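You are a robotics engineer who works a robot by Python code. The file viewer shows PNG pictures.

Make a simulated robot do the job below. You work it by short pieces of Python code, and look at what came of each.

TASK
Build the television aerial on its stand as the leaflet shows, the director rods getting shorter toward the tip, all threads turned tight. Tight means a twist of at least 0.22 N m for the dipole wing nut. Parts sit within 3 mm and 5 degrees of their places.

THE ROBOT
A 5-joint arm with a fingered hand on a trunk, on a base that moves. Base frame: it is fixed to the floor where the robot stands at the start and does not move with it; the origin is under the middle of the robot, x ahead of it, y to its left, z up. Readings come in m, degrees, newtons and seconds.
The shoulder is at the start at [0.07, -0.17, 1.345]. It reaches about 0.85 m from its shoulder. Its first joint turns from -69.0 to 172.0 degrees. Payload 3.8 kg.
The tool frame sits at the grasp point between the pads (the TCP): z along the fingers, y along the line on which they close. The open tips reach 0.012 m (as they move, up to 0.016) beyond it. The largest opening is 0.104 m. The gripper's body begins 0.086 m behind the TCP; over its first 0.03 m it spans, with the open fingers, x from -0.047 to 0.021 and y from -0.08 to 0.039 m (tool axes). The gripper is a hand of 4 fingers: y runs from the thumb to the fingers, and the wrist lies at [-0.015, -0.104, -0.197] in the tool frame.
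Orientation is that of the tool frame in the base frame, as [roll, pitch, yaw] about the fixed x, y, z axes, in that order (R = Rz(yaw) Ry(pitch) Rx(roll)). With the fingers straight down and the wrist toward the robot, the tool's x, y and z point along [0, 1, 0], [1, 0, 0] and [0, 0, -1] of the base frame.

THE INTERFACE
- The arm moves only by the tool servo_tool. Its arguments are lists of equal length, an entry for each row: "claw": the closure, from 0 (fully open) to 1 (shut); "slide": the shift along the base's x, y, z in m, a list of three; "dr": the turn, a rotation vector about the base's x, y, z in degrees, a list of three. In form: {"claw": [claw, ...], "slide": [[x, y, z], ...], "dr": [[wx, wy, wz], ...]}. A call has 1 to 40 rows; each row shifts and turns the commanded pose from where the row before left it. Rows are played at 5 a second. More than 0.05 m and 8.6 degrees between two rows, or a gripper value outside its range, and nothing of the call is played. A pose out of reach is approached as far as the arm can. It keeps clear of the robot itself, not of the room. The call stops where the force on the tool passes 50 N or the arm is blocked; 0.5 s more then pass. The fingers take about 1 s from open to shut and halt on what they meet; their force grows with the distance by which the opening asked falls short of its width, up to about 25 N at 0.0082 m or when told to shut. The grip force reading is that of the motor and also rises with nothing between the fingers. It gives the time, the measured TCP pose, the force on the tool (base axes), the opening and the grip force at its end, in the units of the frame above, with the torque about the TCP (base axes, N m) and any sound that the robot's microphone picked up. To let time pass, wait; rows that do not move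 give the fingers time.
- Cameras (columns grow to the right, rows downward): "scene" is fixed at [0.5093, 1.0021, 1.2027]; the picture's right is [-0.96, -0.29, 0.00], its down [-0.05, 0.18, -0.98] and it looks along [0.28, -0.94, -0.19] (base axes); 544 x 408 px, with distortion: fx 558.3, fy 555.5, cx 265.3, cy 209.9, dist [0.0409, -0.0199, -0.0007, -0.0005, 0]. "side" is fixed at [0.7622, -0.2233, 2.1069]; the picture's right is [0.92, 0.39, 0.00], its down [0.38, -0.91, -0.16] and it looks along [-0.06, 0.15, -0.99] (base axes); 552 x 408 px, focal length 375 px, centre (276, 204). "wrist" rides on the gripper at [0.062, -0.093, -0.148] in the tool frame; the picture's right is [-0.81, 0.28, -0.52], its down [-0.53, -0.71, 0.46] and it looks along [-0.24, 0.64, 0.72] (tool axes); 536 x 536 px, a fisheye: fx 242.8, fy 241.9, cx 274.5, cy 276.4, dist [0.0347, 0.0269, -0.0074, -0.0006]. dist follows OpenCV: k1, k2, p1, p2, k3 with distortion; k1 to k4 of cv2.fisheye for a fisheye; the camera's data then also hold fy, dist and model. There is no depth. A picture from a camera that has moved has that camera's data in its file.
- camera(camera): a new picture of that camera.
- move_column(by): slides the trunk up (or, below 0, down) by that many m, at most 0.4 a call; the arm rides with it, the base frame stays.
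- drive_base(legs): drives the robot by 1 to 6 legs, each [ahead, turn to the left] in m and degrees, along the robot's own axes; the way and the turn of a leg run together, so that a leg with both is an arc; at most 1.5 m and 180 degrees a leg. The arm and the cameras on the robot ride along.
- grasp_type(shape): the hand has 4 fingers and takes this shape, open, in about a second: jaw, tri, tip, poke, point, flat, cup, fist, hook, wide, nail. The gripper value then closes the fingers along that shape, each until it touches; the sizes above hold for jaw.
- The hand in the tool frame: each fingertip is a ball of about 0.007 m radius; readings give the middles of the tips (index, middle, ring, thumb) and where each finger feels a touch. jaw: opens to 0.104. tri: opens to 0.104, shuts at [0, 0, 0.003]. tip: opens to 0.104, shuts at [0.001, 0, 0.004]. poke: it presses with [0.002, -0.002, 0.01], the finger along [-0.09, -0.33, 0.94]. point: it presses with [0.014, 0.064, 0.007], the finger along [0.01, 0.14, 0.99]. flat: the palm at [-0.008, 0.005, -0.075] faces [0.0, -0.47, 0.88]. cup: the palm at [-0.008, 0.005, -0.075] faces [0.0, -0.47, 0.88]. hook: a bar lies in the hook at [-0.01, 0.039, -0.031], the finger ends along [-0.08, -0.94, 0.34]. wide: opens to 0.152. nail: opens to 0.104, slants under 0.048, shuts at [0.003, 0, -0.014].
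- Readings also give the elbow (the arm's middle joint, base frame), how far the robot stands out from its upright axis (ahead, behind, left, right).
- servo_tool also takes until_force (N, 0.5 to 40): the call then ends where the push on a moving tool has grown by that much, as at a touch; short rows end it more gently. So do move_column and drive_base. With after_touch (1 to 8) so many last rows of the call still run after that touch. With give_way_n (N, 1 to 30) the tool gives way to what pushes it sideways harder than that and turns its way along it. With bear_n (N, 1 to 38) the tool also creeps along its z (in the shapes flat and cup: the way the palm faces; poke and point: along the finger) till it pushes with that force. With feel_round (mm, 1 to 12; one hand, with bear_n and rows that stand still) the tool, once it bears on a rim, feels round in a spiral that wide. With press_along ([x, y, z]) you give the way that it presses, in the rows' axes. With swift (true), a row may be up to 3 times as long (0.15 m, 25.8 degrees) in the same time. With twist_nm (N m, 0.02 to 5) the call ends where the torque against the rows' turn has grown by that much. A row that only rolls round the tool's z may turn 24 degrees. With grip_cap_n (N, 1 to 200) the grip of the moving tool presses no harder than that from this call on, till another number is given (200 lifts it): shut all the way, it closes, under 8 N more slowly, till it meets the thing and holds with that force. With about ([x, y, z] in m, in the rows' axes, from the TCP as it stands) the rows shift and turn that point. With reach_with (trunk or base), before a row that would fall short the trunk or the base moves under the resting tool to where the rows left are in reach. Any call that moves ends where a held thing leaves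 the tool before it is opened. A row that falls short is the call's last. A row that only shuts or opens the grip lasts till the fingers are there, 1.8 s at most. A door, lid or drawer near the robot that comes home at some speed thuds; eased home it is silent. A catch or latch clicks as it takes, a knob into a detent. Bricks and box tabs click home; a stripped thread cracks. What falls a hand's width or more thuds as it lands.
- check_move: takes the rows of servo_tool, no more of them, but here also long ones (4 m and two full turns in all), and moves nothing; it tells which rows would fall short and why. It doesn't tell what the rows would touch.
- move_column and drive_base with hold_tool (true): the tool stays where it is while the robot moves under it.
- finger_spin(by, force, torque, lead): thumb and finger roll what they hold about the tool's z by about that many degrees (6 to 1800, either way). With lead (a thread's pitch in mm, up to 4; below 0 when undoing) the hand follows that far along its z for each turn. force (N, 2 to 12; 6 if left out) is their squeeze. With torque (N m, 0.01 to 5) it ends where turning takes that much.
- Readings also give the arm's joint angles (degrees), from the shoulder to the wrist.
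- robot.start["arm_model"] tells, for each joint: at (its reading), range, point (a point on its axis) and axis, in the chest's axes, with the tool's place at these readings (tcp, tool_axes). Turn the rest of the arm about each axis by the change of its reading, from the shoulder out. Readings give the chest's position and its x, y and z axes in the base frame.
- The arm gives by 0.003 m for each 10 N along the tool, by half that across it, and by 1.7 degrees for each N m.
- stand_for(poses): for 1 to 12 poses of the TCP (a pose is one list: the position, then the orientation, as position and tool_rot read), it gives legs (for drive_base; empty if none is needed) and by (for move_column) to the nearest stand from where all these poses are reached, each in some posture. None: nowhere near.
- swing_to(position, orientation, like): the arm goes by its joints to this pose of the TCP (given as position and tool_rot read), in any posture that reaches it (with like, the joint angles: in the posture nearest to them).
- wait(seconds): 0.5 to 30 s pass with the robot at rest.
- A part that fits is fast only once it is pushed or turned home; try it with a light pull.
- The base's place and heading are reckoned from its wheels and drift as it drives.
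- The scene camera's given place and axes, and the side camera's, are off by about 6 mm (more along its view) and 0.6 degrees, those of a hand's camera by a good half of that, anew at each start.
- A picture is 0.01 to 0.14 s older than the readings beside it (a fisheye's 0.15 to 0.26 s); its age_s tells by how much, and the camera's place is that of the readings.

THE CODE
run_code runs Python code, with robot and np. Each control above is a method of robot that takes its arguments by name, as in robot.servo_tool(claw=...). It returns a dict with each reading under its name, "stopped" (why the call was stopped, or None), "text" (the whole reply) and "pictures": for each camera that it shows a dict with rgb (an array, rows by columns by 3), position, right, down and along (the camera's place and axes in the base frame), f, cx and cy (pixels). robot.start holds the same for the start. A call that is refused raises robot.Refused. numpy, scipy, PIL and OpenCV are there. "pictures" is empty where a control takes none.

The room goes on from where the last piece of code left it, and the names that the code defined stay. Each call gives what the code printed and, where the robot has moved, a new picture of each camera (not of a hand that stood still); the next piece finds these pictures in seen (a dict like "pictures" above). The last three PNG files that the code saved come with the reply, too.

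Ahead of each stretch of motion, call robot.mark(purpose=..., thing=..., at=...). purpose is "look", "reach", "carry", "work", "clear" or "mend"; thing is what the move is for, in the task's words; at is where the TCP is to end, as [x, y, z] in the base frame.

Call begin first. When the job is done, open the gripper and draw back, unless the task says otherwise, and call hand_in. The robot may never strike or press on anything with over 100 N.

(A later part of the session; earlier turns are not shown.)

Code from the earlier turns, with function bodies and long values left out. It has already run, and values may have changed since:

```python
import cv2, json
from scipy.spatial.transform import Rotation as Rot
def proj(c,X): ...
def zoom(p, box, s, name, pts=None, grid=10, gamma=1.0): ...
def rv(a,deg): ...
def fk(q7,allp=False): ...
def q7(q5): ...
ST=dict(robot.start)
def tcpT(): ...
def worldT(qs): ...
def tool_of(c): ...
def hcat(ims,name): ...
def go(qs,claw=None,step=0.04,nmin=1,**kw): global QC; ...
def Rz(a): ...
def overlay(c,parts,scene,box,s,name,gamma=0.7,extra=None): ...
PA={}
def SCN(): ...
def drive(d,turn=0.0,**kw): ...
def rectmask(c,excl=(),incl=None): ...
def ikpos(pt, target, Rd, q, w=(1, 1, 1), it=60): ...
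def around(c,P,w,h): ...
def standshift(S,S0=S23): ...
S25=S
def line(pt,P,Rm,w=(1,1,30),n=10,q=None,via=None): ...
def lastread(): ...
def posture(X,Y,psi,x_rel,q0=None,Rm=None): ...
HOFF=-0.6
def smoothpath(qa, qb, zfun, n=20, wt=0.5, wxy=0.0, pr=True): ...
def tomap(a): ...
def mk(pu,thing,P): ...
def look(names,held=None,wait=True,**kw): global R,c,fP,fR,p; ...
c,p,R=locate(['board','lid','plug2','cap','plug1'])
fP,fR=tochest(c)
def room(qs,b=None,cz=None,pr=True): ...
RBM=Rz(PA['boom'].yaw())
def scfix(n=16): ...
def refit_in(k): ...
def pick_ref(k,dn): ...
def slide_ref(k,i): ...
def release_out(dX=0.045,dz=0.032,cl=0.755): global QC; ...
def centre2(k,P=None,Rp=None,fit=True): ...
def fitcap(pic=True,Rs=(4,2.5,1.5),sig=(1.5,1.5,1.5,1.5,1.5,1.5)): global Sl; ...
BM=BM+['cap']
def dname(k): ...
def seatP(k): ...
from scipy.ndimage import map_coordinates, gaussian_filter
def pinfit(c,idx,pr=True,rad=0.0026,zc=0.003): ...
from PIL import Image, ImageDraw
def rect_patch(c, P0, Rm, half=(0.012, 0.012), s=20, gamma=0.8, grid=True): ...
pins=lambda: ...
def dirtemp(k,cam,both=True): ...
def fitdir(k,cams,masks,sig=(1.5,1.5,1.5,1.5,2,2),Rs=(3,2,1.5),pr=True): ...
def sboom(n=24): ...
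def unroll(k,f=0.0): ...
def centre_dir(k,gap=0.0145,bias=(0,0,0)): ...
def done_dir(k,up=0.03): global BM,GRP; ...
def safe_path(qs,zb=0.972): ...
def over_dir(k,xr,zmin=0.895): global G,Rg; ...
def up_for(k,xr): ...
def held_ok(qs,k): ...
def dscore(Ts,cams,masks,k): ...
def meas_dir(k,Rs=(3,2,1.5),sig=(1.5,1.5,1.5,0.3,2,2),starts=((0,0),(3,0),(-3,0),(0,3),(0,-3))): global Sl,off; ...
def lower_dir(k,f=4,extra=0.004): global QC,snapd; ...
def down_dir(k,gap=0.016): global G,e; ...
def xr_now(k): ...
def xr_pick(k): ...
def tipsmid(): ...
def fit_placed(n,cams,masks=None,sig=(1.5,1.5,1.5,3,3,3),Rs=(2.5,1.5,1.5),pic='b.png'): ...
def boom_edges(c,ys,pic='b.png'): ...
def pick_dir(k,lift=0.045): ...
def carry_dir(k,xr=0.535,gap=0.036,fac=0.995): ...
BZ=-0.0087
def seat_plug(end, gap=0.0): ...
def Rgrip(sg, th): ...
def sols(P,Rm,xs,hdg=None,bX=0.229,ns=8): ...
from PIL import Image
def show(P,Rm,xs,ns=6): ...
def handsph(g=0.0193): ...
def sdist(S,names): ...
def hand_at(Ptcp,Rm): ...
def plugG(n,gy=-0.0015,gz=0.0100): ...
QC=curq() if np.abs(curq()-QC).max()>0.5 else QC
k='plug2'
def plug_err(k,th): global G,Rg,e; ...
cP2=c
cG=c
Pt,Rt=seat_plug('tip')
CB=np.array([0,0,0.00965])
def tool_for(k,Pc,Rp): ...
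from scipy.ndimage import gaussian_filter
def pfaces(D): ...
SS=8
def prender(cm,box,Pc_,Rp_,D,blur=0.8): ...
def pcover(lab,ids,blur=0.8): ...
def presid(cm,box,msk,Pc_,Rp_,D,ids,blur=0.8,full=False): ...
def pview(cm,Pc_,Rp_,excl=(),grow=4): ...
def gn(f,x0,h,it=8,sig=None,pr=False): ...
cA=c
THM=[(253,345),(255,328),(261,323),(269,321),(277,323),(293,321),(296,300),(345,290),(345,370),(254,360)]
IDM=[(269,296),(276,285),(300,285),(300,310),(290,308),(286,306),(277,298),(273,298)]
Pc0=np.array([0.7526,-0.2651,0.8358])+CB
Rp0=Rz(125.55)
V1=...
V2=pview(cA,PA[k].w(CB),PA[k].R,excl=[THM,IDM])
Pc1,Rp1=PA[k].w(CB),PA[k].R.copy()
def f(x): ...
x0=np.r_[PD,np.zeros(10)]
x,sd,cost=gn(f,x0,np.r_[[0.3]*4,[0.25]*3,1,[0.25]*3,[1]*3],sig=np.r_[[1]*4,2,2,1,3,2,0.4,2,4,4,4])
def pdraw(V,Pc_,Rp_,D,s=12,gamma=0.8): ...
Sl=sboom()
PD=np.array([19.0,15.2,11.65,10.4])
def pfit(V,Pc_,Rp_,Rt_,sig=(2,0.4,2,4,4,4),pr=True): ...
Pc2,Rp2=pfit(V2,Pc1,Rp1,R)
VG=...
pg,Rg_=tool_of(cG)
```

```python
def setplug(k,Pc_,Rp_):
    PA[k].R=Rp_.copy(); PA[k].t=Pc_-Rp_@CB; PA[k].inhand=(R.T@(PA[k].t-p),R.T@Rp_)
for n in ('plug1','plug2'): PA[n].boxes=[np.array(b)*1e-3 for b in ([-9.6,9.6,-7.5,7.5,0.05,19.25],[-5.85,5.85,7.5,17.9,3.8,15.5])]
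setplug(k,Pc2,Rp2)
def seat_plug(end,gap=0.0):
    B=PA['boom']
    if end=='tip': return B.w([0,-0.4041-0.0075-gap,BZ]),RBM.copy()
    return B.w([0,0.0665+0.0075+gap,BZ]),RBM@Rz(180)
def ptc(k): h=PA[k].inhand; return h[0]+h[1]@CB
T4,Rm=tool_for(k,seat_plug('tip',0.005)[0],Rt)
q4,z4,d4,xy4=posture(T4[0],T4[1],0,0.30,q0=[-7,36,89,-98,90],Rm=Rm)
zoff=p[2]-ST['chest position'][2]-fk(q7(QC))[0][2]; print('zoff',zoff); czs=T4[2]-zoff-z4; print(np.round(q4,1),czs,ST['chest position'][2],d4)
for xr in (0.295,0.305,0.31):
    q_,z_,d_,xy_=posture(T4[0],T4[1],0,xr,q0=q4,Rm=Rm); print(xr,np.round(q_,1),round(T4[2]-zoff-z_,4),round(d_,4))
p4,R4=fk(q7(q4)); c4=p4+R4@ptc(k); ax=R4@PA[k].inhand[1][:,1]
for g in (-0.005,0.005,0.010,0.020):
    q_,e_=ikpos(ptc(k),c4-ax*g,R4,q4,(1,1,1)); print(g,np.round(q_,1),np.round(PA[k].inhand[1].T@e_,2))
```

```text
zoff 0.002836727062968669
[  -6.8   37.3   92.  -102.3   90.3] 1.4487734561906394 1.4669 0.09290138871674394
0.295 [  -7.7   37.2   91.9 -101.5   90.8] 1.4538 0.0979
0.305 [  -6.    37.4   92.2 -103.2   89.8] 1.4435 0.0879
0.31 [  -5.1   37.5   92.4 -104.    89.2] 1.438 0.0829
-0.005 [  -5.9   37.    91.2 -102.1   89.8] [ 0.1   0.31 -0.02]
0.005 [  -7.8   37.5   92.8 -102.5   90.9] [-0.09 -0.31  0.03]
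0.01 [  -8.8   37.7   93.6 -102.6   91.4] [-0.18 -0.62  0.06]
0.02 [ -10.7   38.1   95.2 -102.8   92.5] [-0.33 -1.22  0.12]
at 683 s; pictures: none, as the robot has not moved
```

```python
from scipy.optimize import brentq
xr=brentq(lambda xr:T4[2]-zoff-posture(T4[0],T4[1],0,xr,q0=q4,Rm=Rm)[1]-ST['chest position'][2],0.24,0.32)
q4,z4,d4,xy4=posture(T4[0],T4[1],0,xr,q0=q4,Rm=Rm); p4,R4=fk(q7(q4)); c4=p4+R4@ptc(k); ax=R4@PA[k].inhand[1][:,1]
qe,e_=ikpos(ptc(k),c4-ax*0.022,R4,q4,(1,1,1)); print(xr,d4,np.round(qe,1))
z0=fk(q7(QC))[0][2]; ze=fk(q7(qe))[0][2]
qs=smoothpath(QC,qe,lambda t:z0+(ze-z0)*t-0.003,wt=0.15,wxy=0.1); m=room(qs)
Wq=np.array([tomap(w) for w in worldT(qs)]); print(np.round(Wq[::2],3)); print(np.round(qs[::2]))
assert m['shelf']>0.04 and m['wall']>0.05 and Wq[:,2].min()>0.9 and Wq[:,1].max()<0.17
r=go(qs,step=0.035); assert r['stopped'] is None
drive(d4*0.98)
look(BM+list('afch'),held=k); lastread()
overlay(c,[PA[k],PA['boom'],PA['a']],SCN(),around(c,PA[k].w([0,0.02,0.012]),130,130),7,'a.png')
```

```text
0.280883853968804 0.11201752776557847 [-14.3  37.8  94.8 -99.5  94.7]
z [-0.555 -0.557 -0.557 -0.555 -0.553 -0.55  -0.548 -0.546 -0.545 -0.546
 -0.546 -0.546 -0.545 -0.543 -0.54  -0.538 -0.536 -0.535 -0.535 -0.534
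 -0.531]
x [-0.1  -0.07 -0.05 -0.02  0.01  0.04  0.07  0.1   0.13  0.15  0.17  0.18
  0.2   0.21  0.22  0.23  0.23  0.24  0.24  0.25  0.26]
y [-0.53 -0.53 -0.53 -0.53 -0.54 -0.54 -0.54 -0.54 -0.54 -0.53 -0.52 -0.51
 -0.51 -0.51 -0.52 -0.53 -0.54 -0.54 -0.53 -0.52 -0.49]
lean [13. 11.  9.  8.  6.  5.  3.  1.  2.  5.  7.  9. 11. 12. 13. 14. 14. 15.
 15. 15. 15.]
room {'shelf': 0.132, 'leaf': 0.209, 'wall': 0.2, 'back': 0.288}
[[ 0.754 -0.265  0.916]
 [ 0.757 -0.214  0.915]
 [ 0.764 -0.158  0.919]
 [ 0.77  -0.097  0.924]
 [ 0.763 -0.041  0.926]
 [ 0.748  0.001  0.926]
 [ 0.739  0.03   0.927]
 [ 0.748  0.052  0.931]
 [ 0.764  0.067  0.936]
 [ 0.761  0.076  0.937]
 [ 0.718  0.092  0.941]]
[[ -64.   44.   45.   62.    7.]
 [ -62.   48.   47.   61.   19.]
 [ -61.   52.   53.   56.   30.]
 [ -61.   59.   61.   45.   40.]
 [ -62.   66.   72.   30.   50.]
 [ -62.   70.   83.   12.   58.]
 [ -59.   69.   93.   -9.   67.]
 [ -53.   65.   98.  -30.   74.]
 [ -43.   57.  100.  -52.   81.]
 [ -29.   48.   98.  -75.   88.]
 [ -14.   38.   95. -100.   95.]]
centred by [-0.4 -0.1  0.8]
t 688.8 stop: None | T [0.7025 0.1172 0.934 ] rot [177.3, 15.1, 72.4] F [0.6, 0.1, -0.4] tq [0.0, 0.0, 0.03] gap 0.0155 gf 10.1
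t 690.1 stop: None | T [0.6917 0.2194 0.9358] rot [177.4, 14.9, 72.2] F [0.1, 0.5, -0.4] tq [0.01, -0.04, -0.02] gap 0.0154 gf 10.7
base T [ 0.2248 -0.0779  1.4674] heading 94.50
score 0.47 d [ 28.6  -24.94  -0.46  -0.87  -0.27  -5.  ] TCP map [720.2 202.8 939.1] psi -6.91 tilt [  0.93 -16.2 ]
F [-0.2 -0.  -0.1] tips [[0.0004, 0.0138, 0.004], [-0.0087, -0.0028, -0.0583], [-0.0245, -0.0044, -0.066], [-0.0005, -0.0149, 0.0022]] touch [[-0.0004, 0.0093, 0.004], None, None, [-0.0006, -0.0108, 0.0031]] gap 0.0154 gf 10.1 []
at 691 s; pictures: scene, wrist, side, a.png
```

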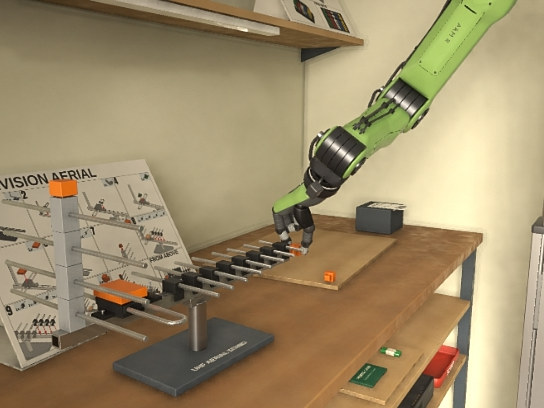

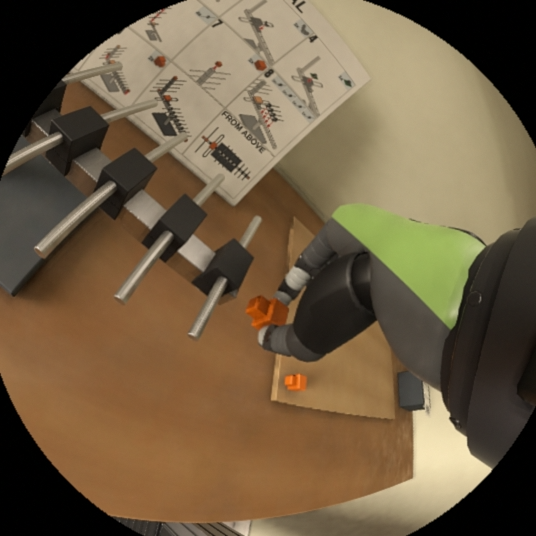

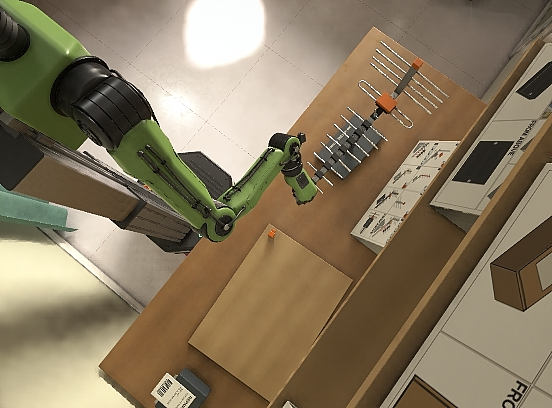

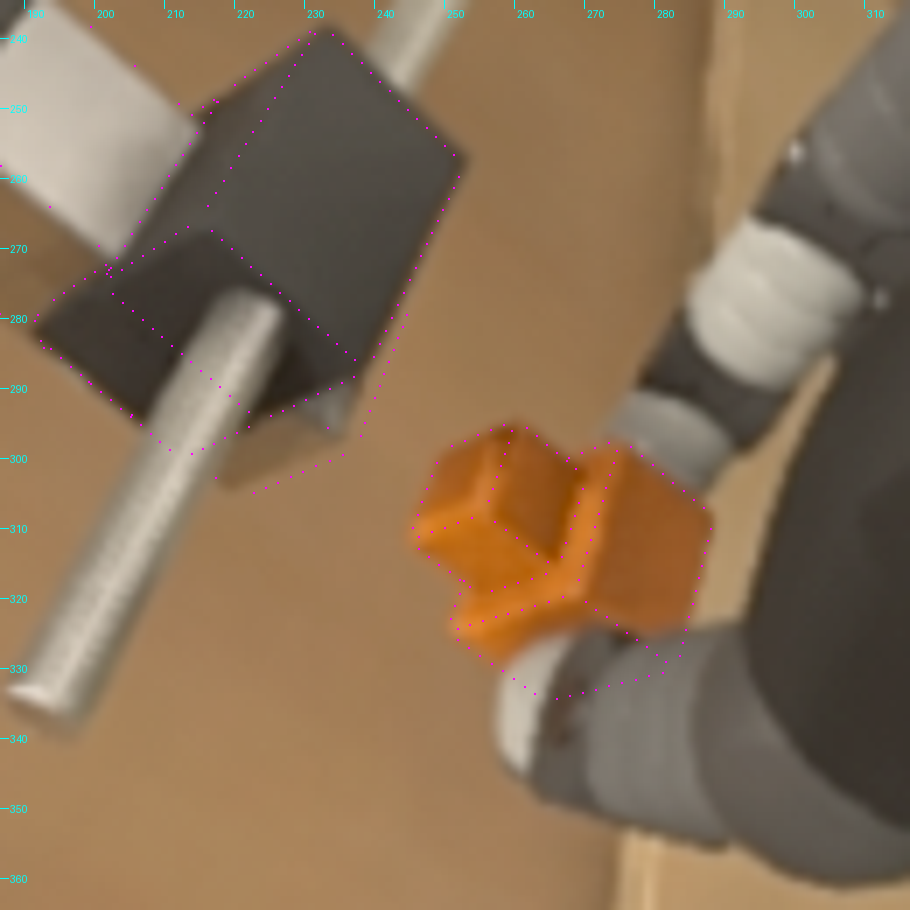

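```python
Sl=sboom()
overlay(c,[PA[n] for n in BM+list('afchd')+['board','plug1']],SCN(),(0,0,440,440),3,'a.png')
overlay(Sl,[PA[k],PA['boom'],PA['a']],SCN(),around(Sl,PA[k].w([0,0.012,0.012]),56,44),18,'b.png')
```

```text
at 691 s; pictures: a.png, b.png
```

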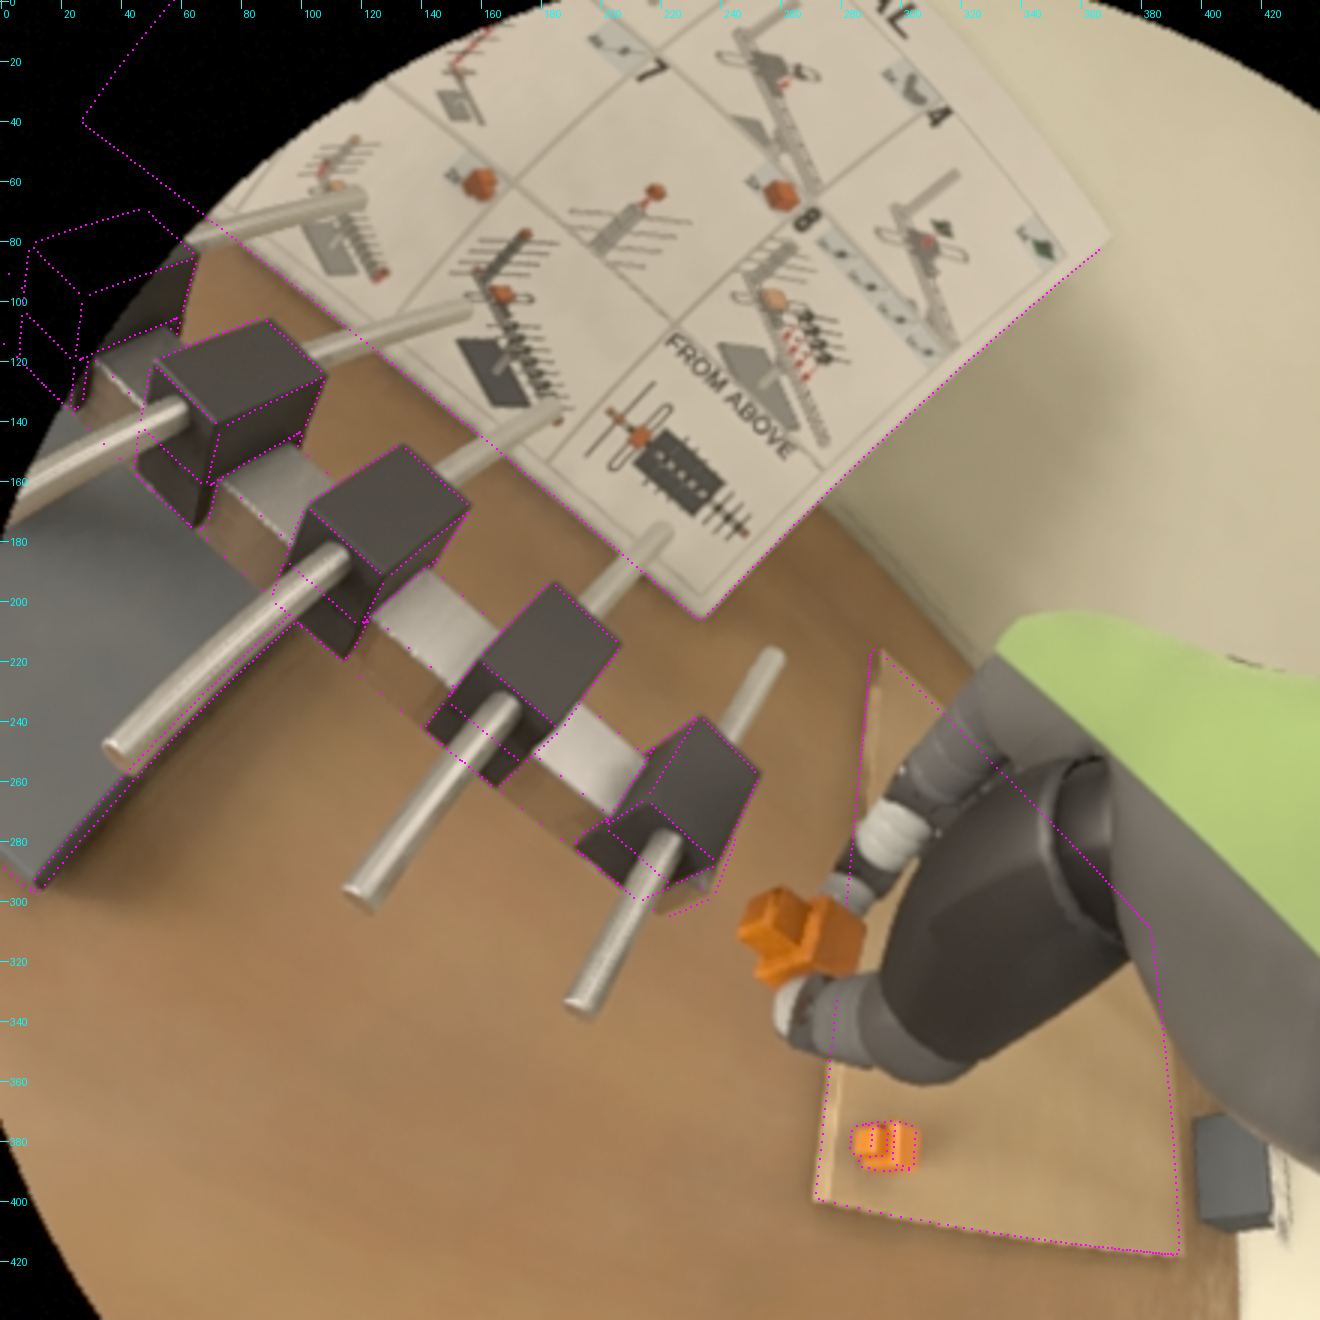

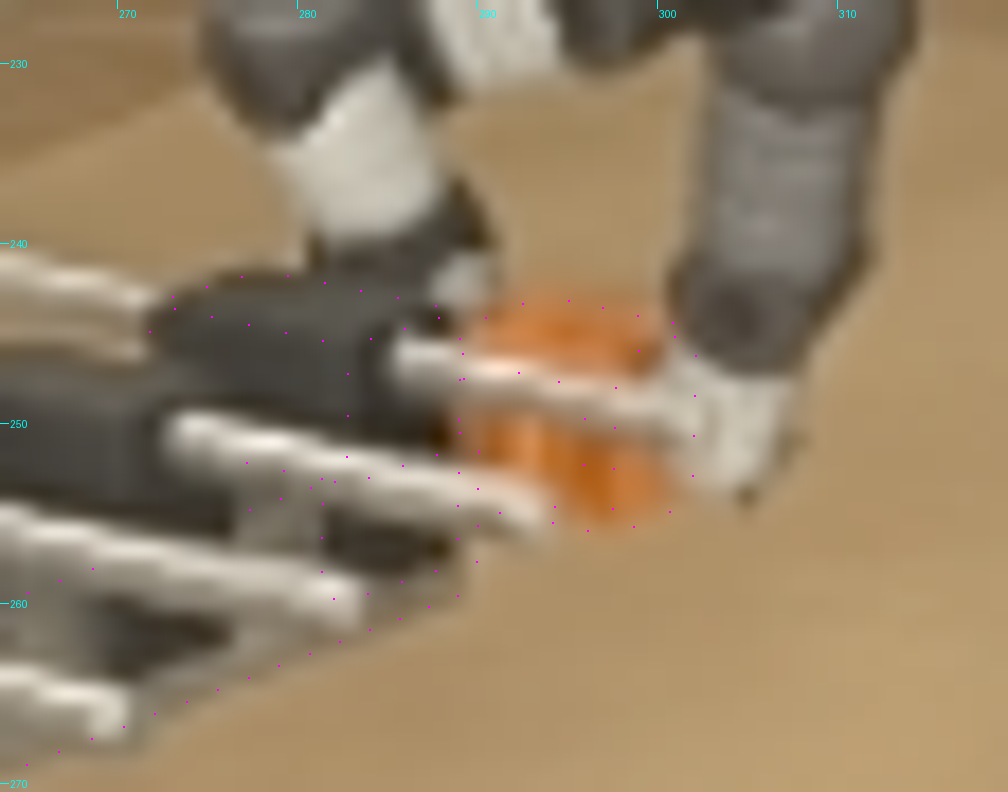

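```python
def plane_img(cm,O,U,V,ur,vr,s=16,gamma=0.7,lines=()):
    us=np.arange(ur[0],ur[1],1/s); vs=np.arange(vr[0],vr[1],1/s); P=O+(us[None,:,None]*U+vs[:,None,None]*V)*1e-3
    uv=proj(cm,P.reshape(-1,3)); im=np.asarray(cm.get('rgbf',cm['rgb']),float)
    o=np.stack([map_coordinates(im[...,j],[uv[:,1],uv[:,0]],order=3,mode='nearest') for j in range(3)],1).reshape(len(vs),len(us),3)
    I=Image.fromarray((255*(np.clip(o,0,255)/255)**gamma).astype(np.uint8)); d=ImageDraw.Draw(I)
    for u in range(int(np.ceil(ur[0]/5))*5,int(ur[1]),5): d.line([((u-ur[0])*s,0),((u-ur[0])*s,8)],fill=(0,255,255)); d.text(((u-ur[0])*s+2,8),str(u),fill=(0,255,255))
    for v in range(int(np.ceil(vr[0]/5))*5,int(vr[1]),5): d.line([(0,(v-vr[0])*s),(8,(v-vr[0])*s)],fill=(0,255,255)); d.text((10,(v-vr[0])*s-4),str(v),fill=(0,255,255))
    return I,o,us,vs
B=PA['boom']
I1,o1,us,vs=plane_img(c,B.w([-0.00886,0,0]),-RBM[:,1],-RBM[:,2],(310,412),(-6,24))
I2,o2,us2,vs2=plane_img(c,B.w([0,0,0]),-RBM[:,1],-RBM[:,0],(310,412),(-14,14))
im=Image.new('RGB',(I1.width,I1.height+I2.height)); im.paste(I2,(0,0)); im.paste(I1,(0,I2.height)); im.save('a.png')
def edge1(pr,xs,lo,hi):
    g=np.linalg.norm(np.gradient(pr,axis=0),axis=1); i=np.where((xs>lo)&(xs<hi))[0]; return round(float(xs[i[g[i].argmax()]]),2)
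for a,b in ((323,334),(362,372)):
    m=(us>a)&(us<b); pr=o1[:,m].mean(1); print(a,b,'side: top',edge1(pr,vs,-2,2),'bottom',edge1(pr,vs,15,20),end=' | ')
    pr=o2[:,m].mean(1); print('top: far',-edge1(pr,vs2,-11,-7),'near',-edge1(pr,vs2,7,11))
pr=o1[(vs>4)&(vs<14)].mean(0); print('end',edge1(pr,us,401,406))
```

```text
323 334 side: top 0.75 bottom 17.38 | top: far 8.19 near -9.44
362 372 side: top 0.31 bottom 17.69 | top: far 8.12 near -9.06
end 402.81
at 691 s; pictures: a.png
```

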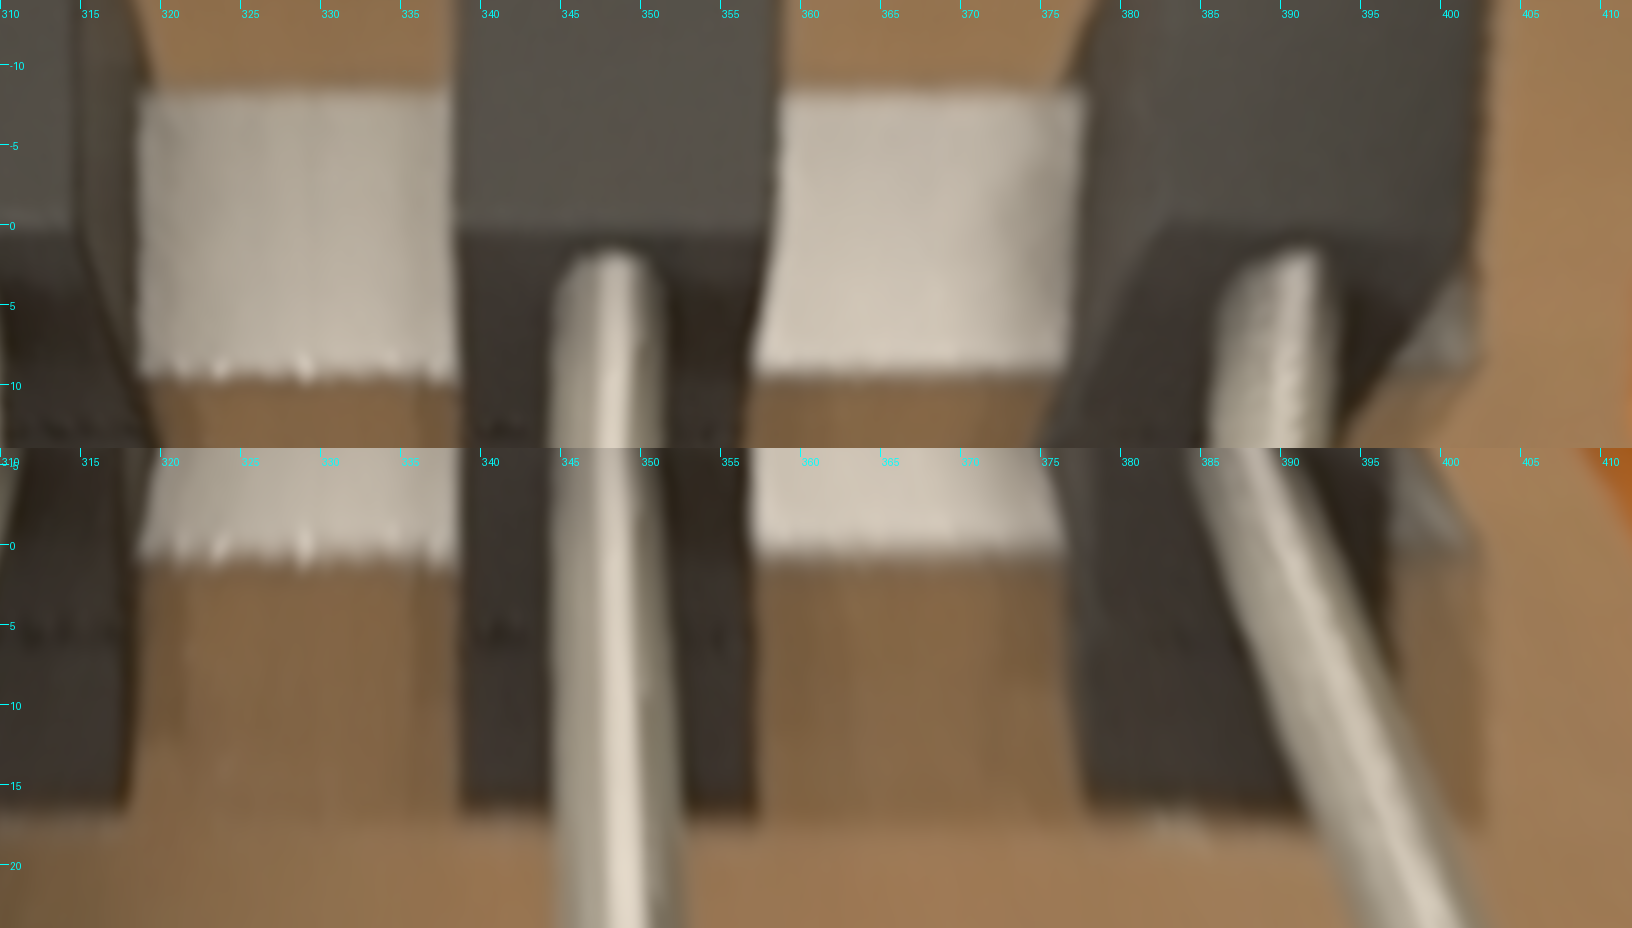

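```python
B.boxes[0]=np.array([-8.86,8.86,-402.8,66.5,-17.6,0])*1e-3
HOLE={'tip':np.array([-0.2,-402.7,-8.95])*1e-3,'rear':np.array([0,66.5,-8.86])*1e-3}
def seat_plug(end,gap=0.0):
    s=-1 if end=='tip' else 1
    return PA['boom'].w(HOLE[end]+[0,s*(PD[1]*5e-4+gap),0]),(RBM.copy() if end=='tip' else RBM@Rz(180))
def meas_plug(k,end,excl=(),sig=(1.0,0.3,1.0,3,3,3),roll=0,fit=True,pic='a.png'):
    global po,Vp
    Vp=pview(c,PA[k].w(CB),PA[k].R,excl=[THM,IDM]+list(excl))
    if fit: setplug(k,*pfit(Vp,PA[k].w(CB),PA[k].R,R,sig=sig))
    Ps,Rs_=seat_plug(end); tipP=PA[k].w(CB+[0,(PD[1]/2+PD[3])*1e-3,0]); po=Rs_.T@(tipP-PA['boom'].w(HOLE[end]))
    print('stem tip vs hole',np.round(po*1000,2),'centre vs seat',np.round(Rs_.T@(PA[k].w(CB)-Ps)*1000,2),'rot',np.round(Rot.from_matrix(Rs_.T@PA[k].R@rv([0,1,0],-roll+1e-9)).as_rotvec(degrees=True),2),'centre in tool',np.round(ptc(k)*1000,2))
    if pic: hcat([pdraw(Vp,PA[k].w(CB),PA[k].R,PD),overlay(c,[PA[k],PA['boom']],SCN(),around(c,tipP,96,96),8,None)],pic)
meas_plug(k,'tip')
def plug_to(k,end,gap,roll=0,bias=(0,0,0),n=4,w=(1,1,1)):
    # gap: stem tip to tube end (negative: inside)
    Ps,Rs_=seat_plug(end); h=PA[k].inhand; pt=h[0]+h[1]@(CB+[0,(PD[1]/2+PD[3])*1e-3,0])
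    return line(pt,PA['boom'].w(HOLE[end])+Rs_@(np.array([0,-gap,0])+np.array(bias)*1e-3),Rs_@rv([0,1,0],roll+1e-9)@h[1].T,w=w,n=n)
qs=plug_to(k,'tip',0.003)
```

```text
pfit [-0.15  0.13  0.07  0.78  0.51  0.75] sd [0.11 0.17 0.25 0.33 0.55 0.39] cost 292
stem tip vs hole [  2.89 -19.11   0.41] centre vs seat [  2.93 -29.51   0.55] rot [-0.47 -0.9   0.15] centre in tool [2.42 0.08 2.65]
gives max [0.2 0.  0. ] last [ 0.2  0.  -0. ] q [-11.  37.  93. -99.  93.]
at 691 s; pictures: a.png
```

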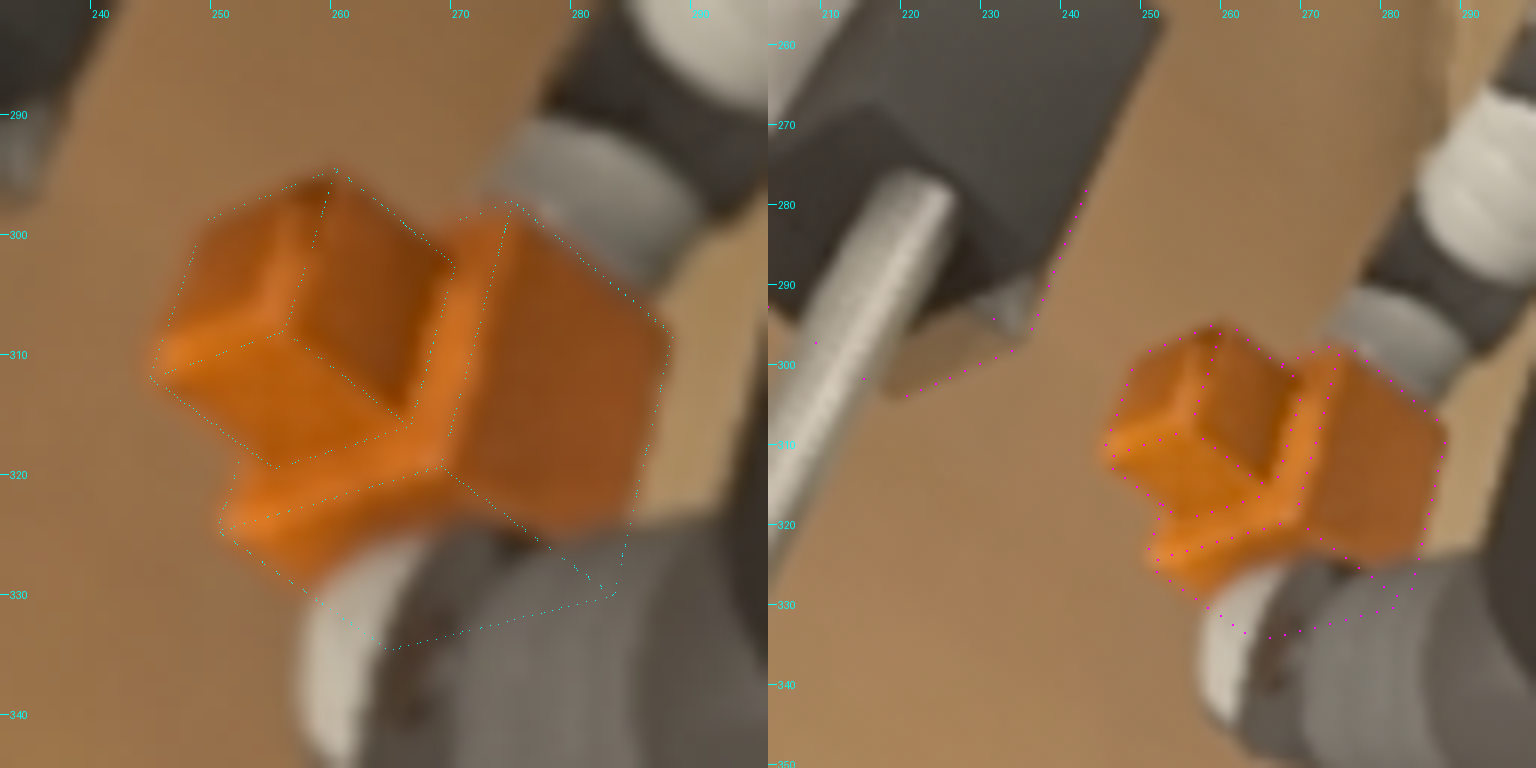

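```python
r=go(qs,nmin=3); LK=BM+list('afch')
def lookp(end,roll=0,names=None,wait=True,**kw):
    look(names or LK,held=k,wait=wait); meas_plug(k,end,roll=roll,**kw)
lookp('tip'); lastread()
def tube_check(cm):
    I1,o1,us,vs=plane_img(cm,B.w([-0.00886,0,0]),-RBM[:,1],-RBM[:,2],(350,425),(-6,24))
    I2,o2,us2,vs2=plane_img(cm,B.w([0,0,0]),-RBM[:,1],-RBM[:,0],(350,425),(-14,14))
    m=(us>362)&(us<372); print('bottom',edge1(o1[:,m].mean(1),vs,15,20),'far',-edge1(o2[:,m].mean(1),vs2,-11,-7),'near',-edge1(o2[:,m].mean(1),vs2,7,11))
tube_check(c); Sl=sboom(); overlay(Sl,[PA[k],PA['boom'],PA['a']],SCN(),around(Sl,PA[k].w([0,0.006,0.012]),44,34),20,'b.png')
```

```text
t 691.8 stop: None | T [0.6884 0.2383 0.934 ] rot [178.6, 14.9, 72.5] F [-0.1, 0.5, -0.7] tq [0.01, -0.02, 0.01] gap 0.0154 gf 9.2
score 0.50 d [ 30.88 -26.5    0.11  -0.51  -0.4   -5.01] TCP map [717.9 217.3 938.2] psi -7.00 tilt [ -0.2  -15.54]
pfit [ 0.37 -0.57 -1.69 -3.36  0.2  -1.09] sd [0.12 0.19 0.3  0.36 0.46 0.43] cost 590
stem tip vs hole [-0.8  -3.97  0.2 ] centre vs seat [ -1.11 -14.34   1.22] rot [-3.26  0.5  -1.  ] centre in tool [ 2.79 -0.49  0.96]
F [-0.   0.1  0.2] tips [[0.0004, 0.0138, 0.004], [-0.0087, -0.0028, -0.0583], [-0.0245, -0.0044, -0.066], [-0.0005, -0.0149, 0.0022]] touch [[0.0, 0.0104, 0.0038], None, None, [0.0006, -0.0103, 0.0029]] gap 0.0154 gf 10.2 []
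bottom 17.94 far 7.94 near -9.12
at 692 s; pictures: scene, wrist, side, a.png, b.png
```

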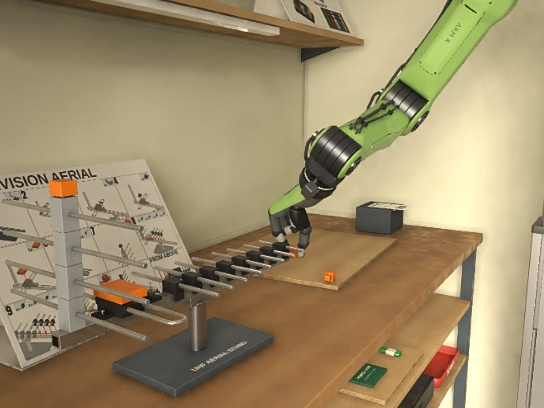

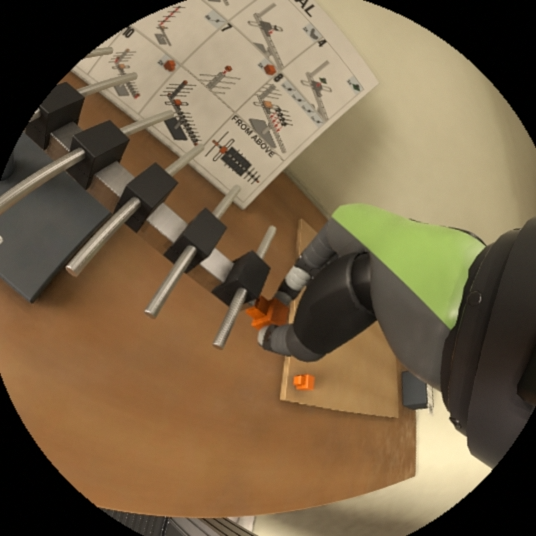

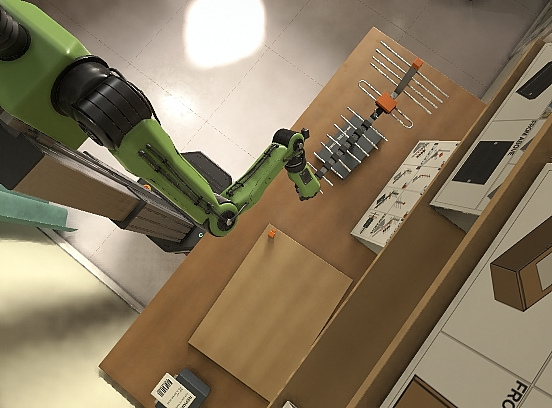

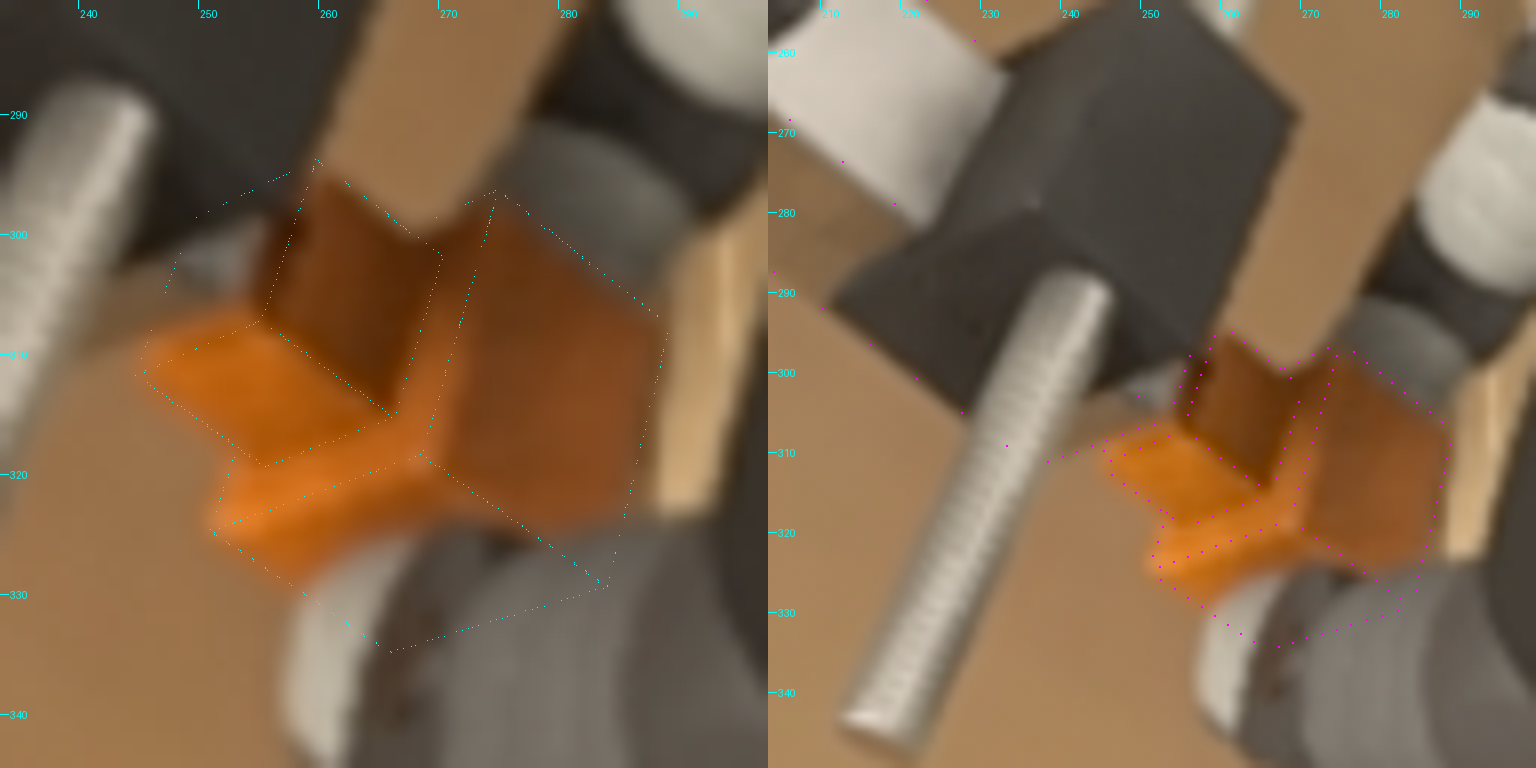

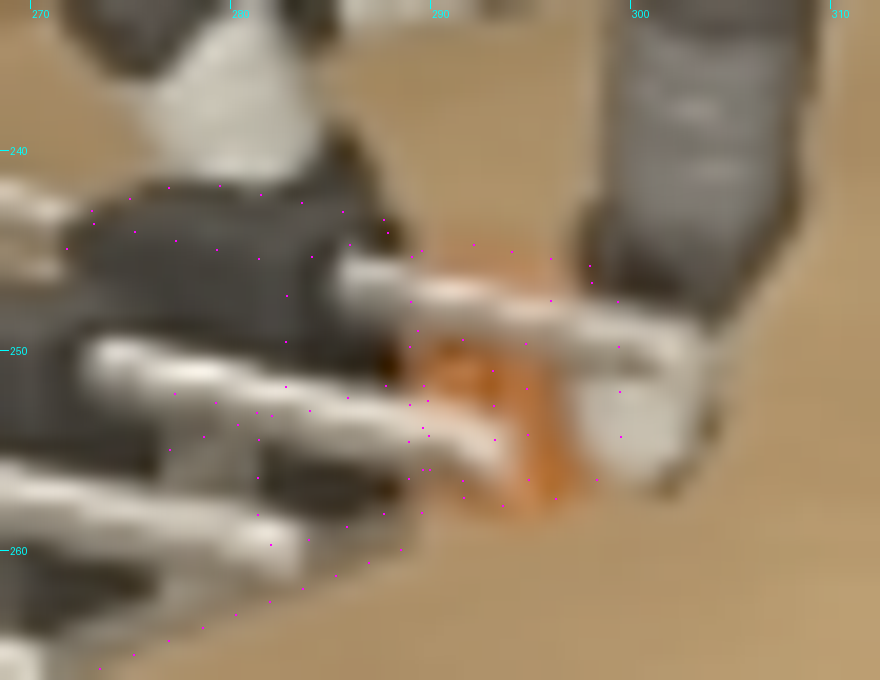

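```python
setplug(k,PA[k].w(CB)-R@np.array([0.37,-0.57,-1.69])*1e-3,PA[k].R@Rot.from_rotvec([-3.36,0.2,-1.09],degrees=True).as_matrix().T)
INH=PA[k].inhand
HOLE['tip']=np.array([-0.35,-402.7,-9.05])*1e-3
meas_plug(k,'tip',fit=False)
overlay(Sl,[PA[k],PA['boom'],PA['a']],SCN(),around(Sl,PA[k].w([0,0.006,0.012]),44,34),20,'b.png')
```

```text
stem tip vs hole [-0.41 -4.77 -0.16] centre vs seat [ -0.38 -15.17  -0.19] rot [0.11 0.3  0.08] centre in tool [2.42 0.08 2.65]
at 692 s; pictures: a.png, b.png
```

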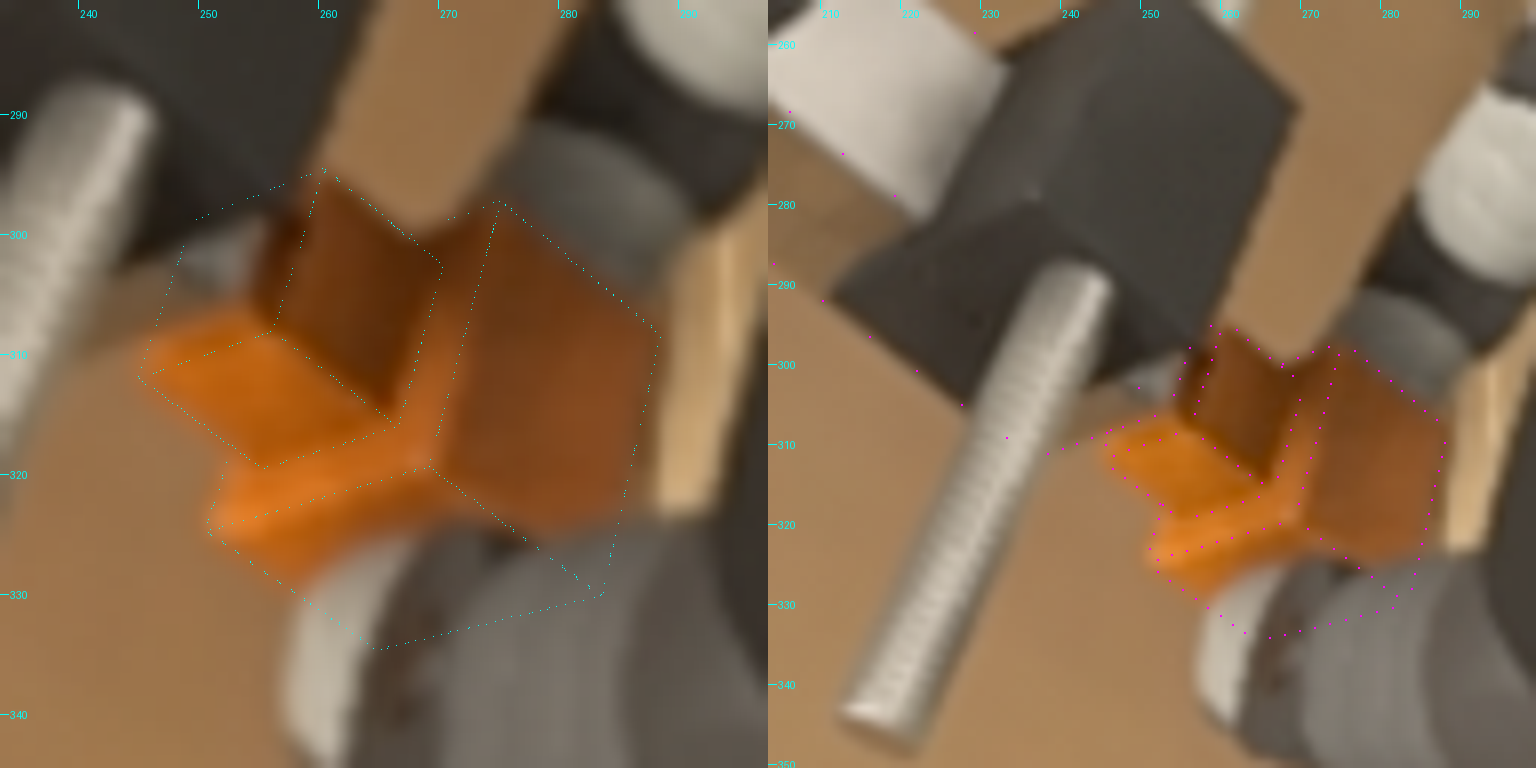

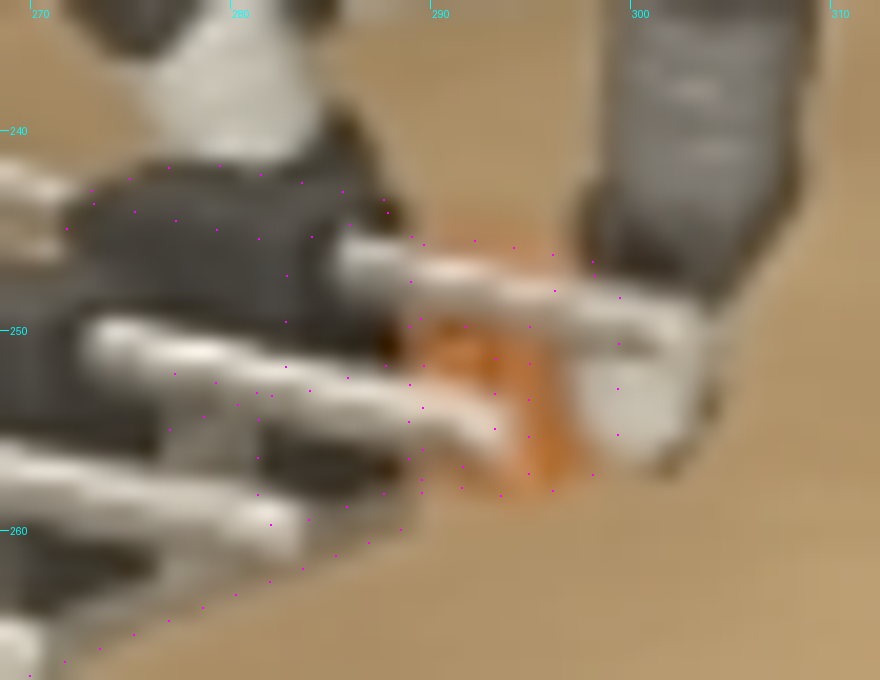

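```python
def plug_path(k,end,gaps,roll=0,bias=(0,0,0),w=(1,1,1)):
    Ps,Rs_=seat_plug(end); h=PA[k].inhand; pt=h[0]+h[1]@(CB+[0,(PD[1]/2+PD[3])*1e-3,0]); Rm=fR(Rs_@rv([0,1,0],roll+1e-9)@h[1].T); qs=[QC.copy()]
    for g in gaps:
        q_,e_=ikpos(pt,fP(PA['boom'].w(HOLE[end])+Rs_@(np.array([0,-g,0])+np.array(bias))*1e-3),Rm,qs[-1],w); qs.append(q_)
    print('lean at end',np.round(e_,2),np.round(q_,1)); return np.array(qs)
mk('work','boom end plug',seat_plug('tip')[0])
qs=plug_path(k,'tip',np.linspace(2.5,-11.5,8)); T0=tcpT()
r=go(qs,nmin=14,until_force=3.5); print('moved',np.round(RBM.T@Rz(HOFF)@(tcpT()-T0)*1000,1)); lastread()
lookp('tip',wait=False,fit=False); standshift(scfix(8),S25)
```

```text
lean at end [ 1.19  0.25 -0.21] [ -8.2  36.3  90.1 -99.   91.5]
t 694.8 stop: stopped in row 10: the force on the tool changed by as much as was asked; the commanded pose now lies on the row's line, as far along as the tool got | T [0.6906 0.2466 0.9323] rot [178.9, 14.7, 72.6] F [-2.1, -1.8, 1.2] tq [0.01, -0.02, 0.03] gap 0.015 gf 10.0
moved [ 2.   8.2 -1.5]
F [-1.6 -2.3  1.2] tips [[0.0004, 0.0138, 0.004], [-0.0087, -0.0028, -0.0583], [-0.0245, -0.0044, -0.066], [-0.0011, -0.0158, 0.0028]] touch [[0.0008, 0.01, 0.0042], None, None, [-0.0003, -0.0101, 0.0026]] gap 0.015 gf 10.0 []
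score 0.49 d [ 31.41 -27.99  -0.41  -0.49  -0.27  -5.  ] TCP map [719.6 224.5 937.7] psi -6.99 tilt [ -0.58 -15.4 ]
stem tip vs hole [ 0.65  2.48 -0.63] centre vs seat [ 0.67 -7.92 -0.7 ] rot [0.21 0.71 0.09] centre in tool [2.42 0.08 2.65]
Traceback (most recent call last):
  File "code310", line 9, in <module>
    lookp('tip',wait=False,fit=False); standshift(scfix(8),S25)
                                       ~~~~~~~~~~^^^^^^^^^^^^^^
  File "code101", line 4, in standshift
    a=g(S0)[box[1]:box[3],box[0]:box[2]]; b=g(S)[box[1]:box[3],box[0]:box[2]]; gy,gx=np.gradient((a+b)/2)
      ~^^^^
TypeError: 'float' object is not callable
at 695 s; pictures: scene, wrist, side, a.png
```

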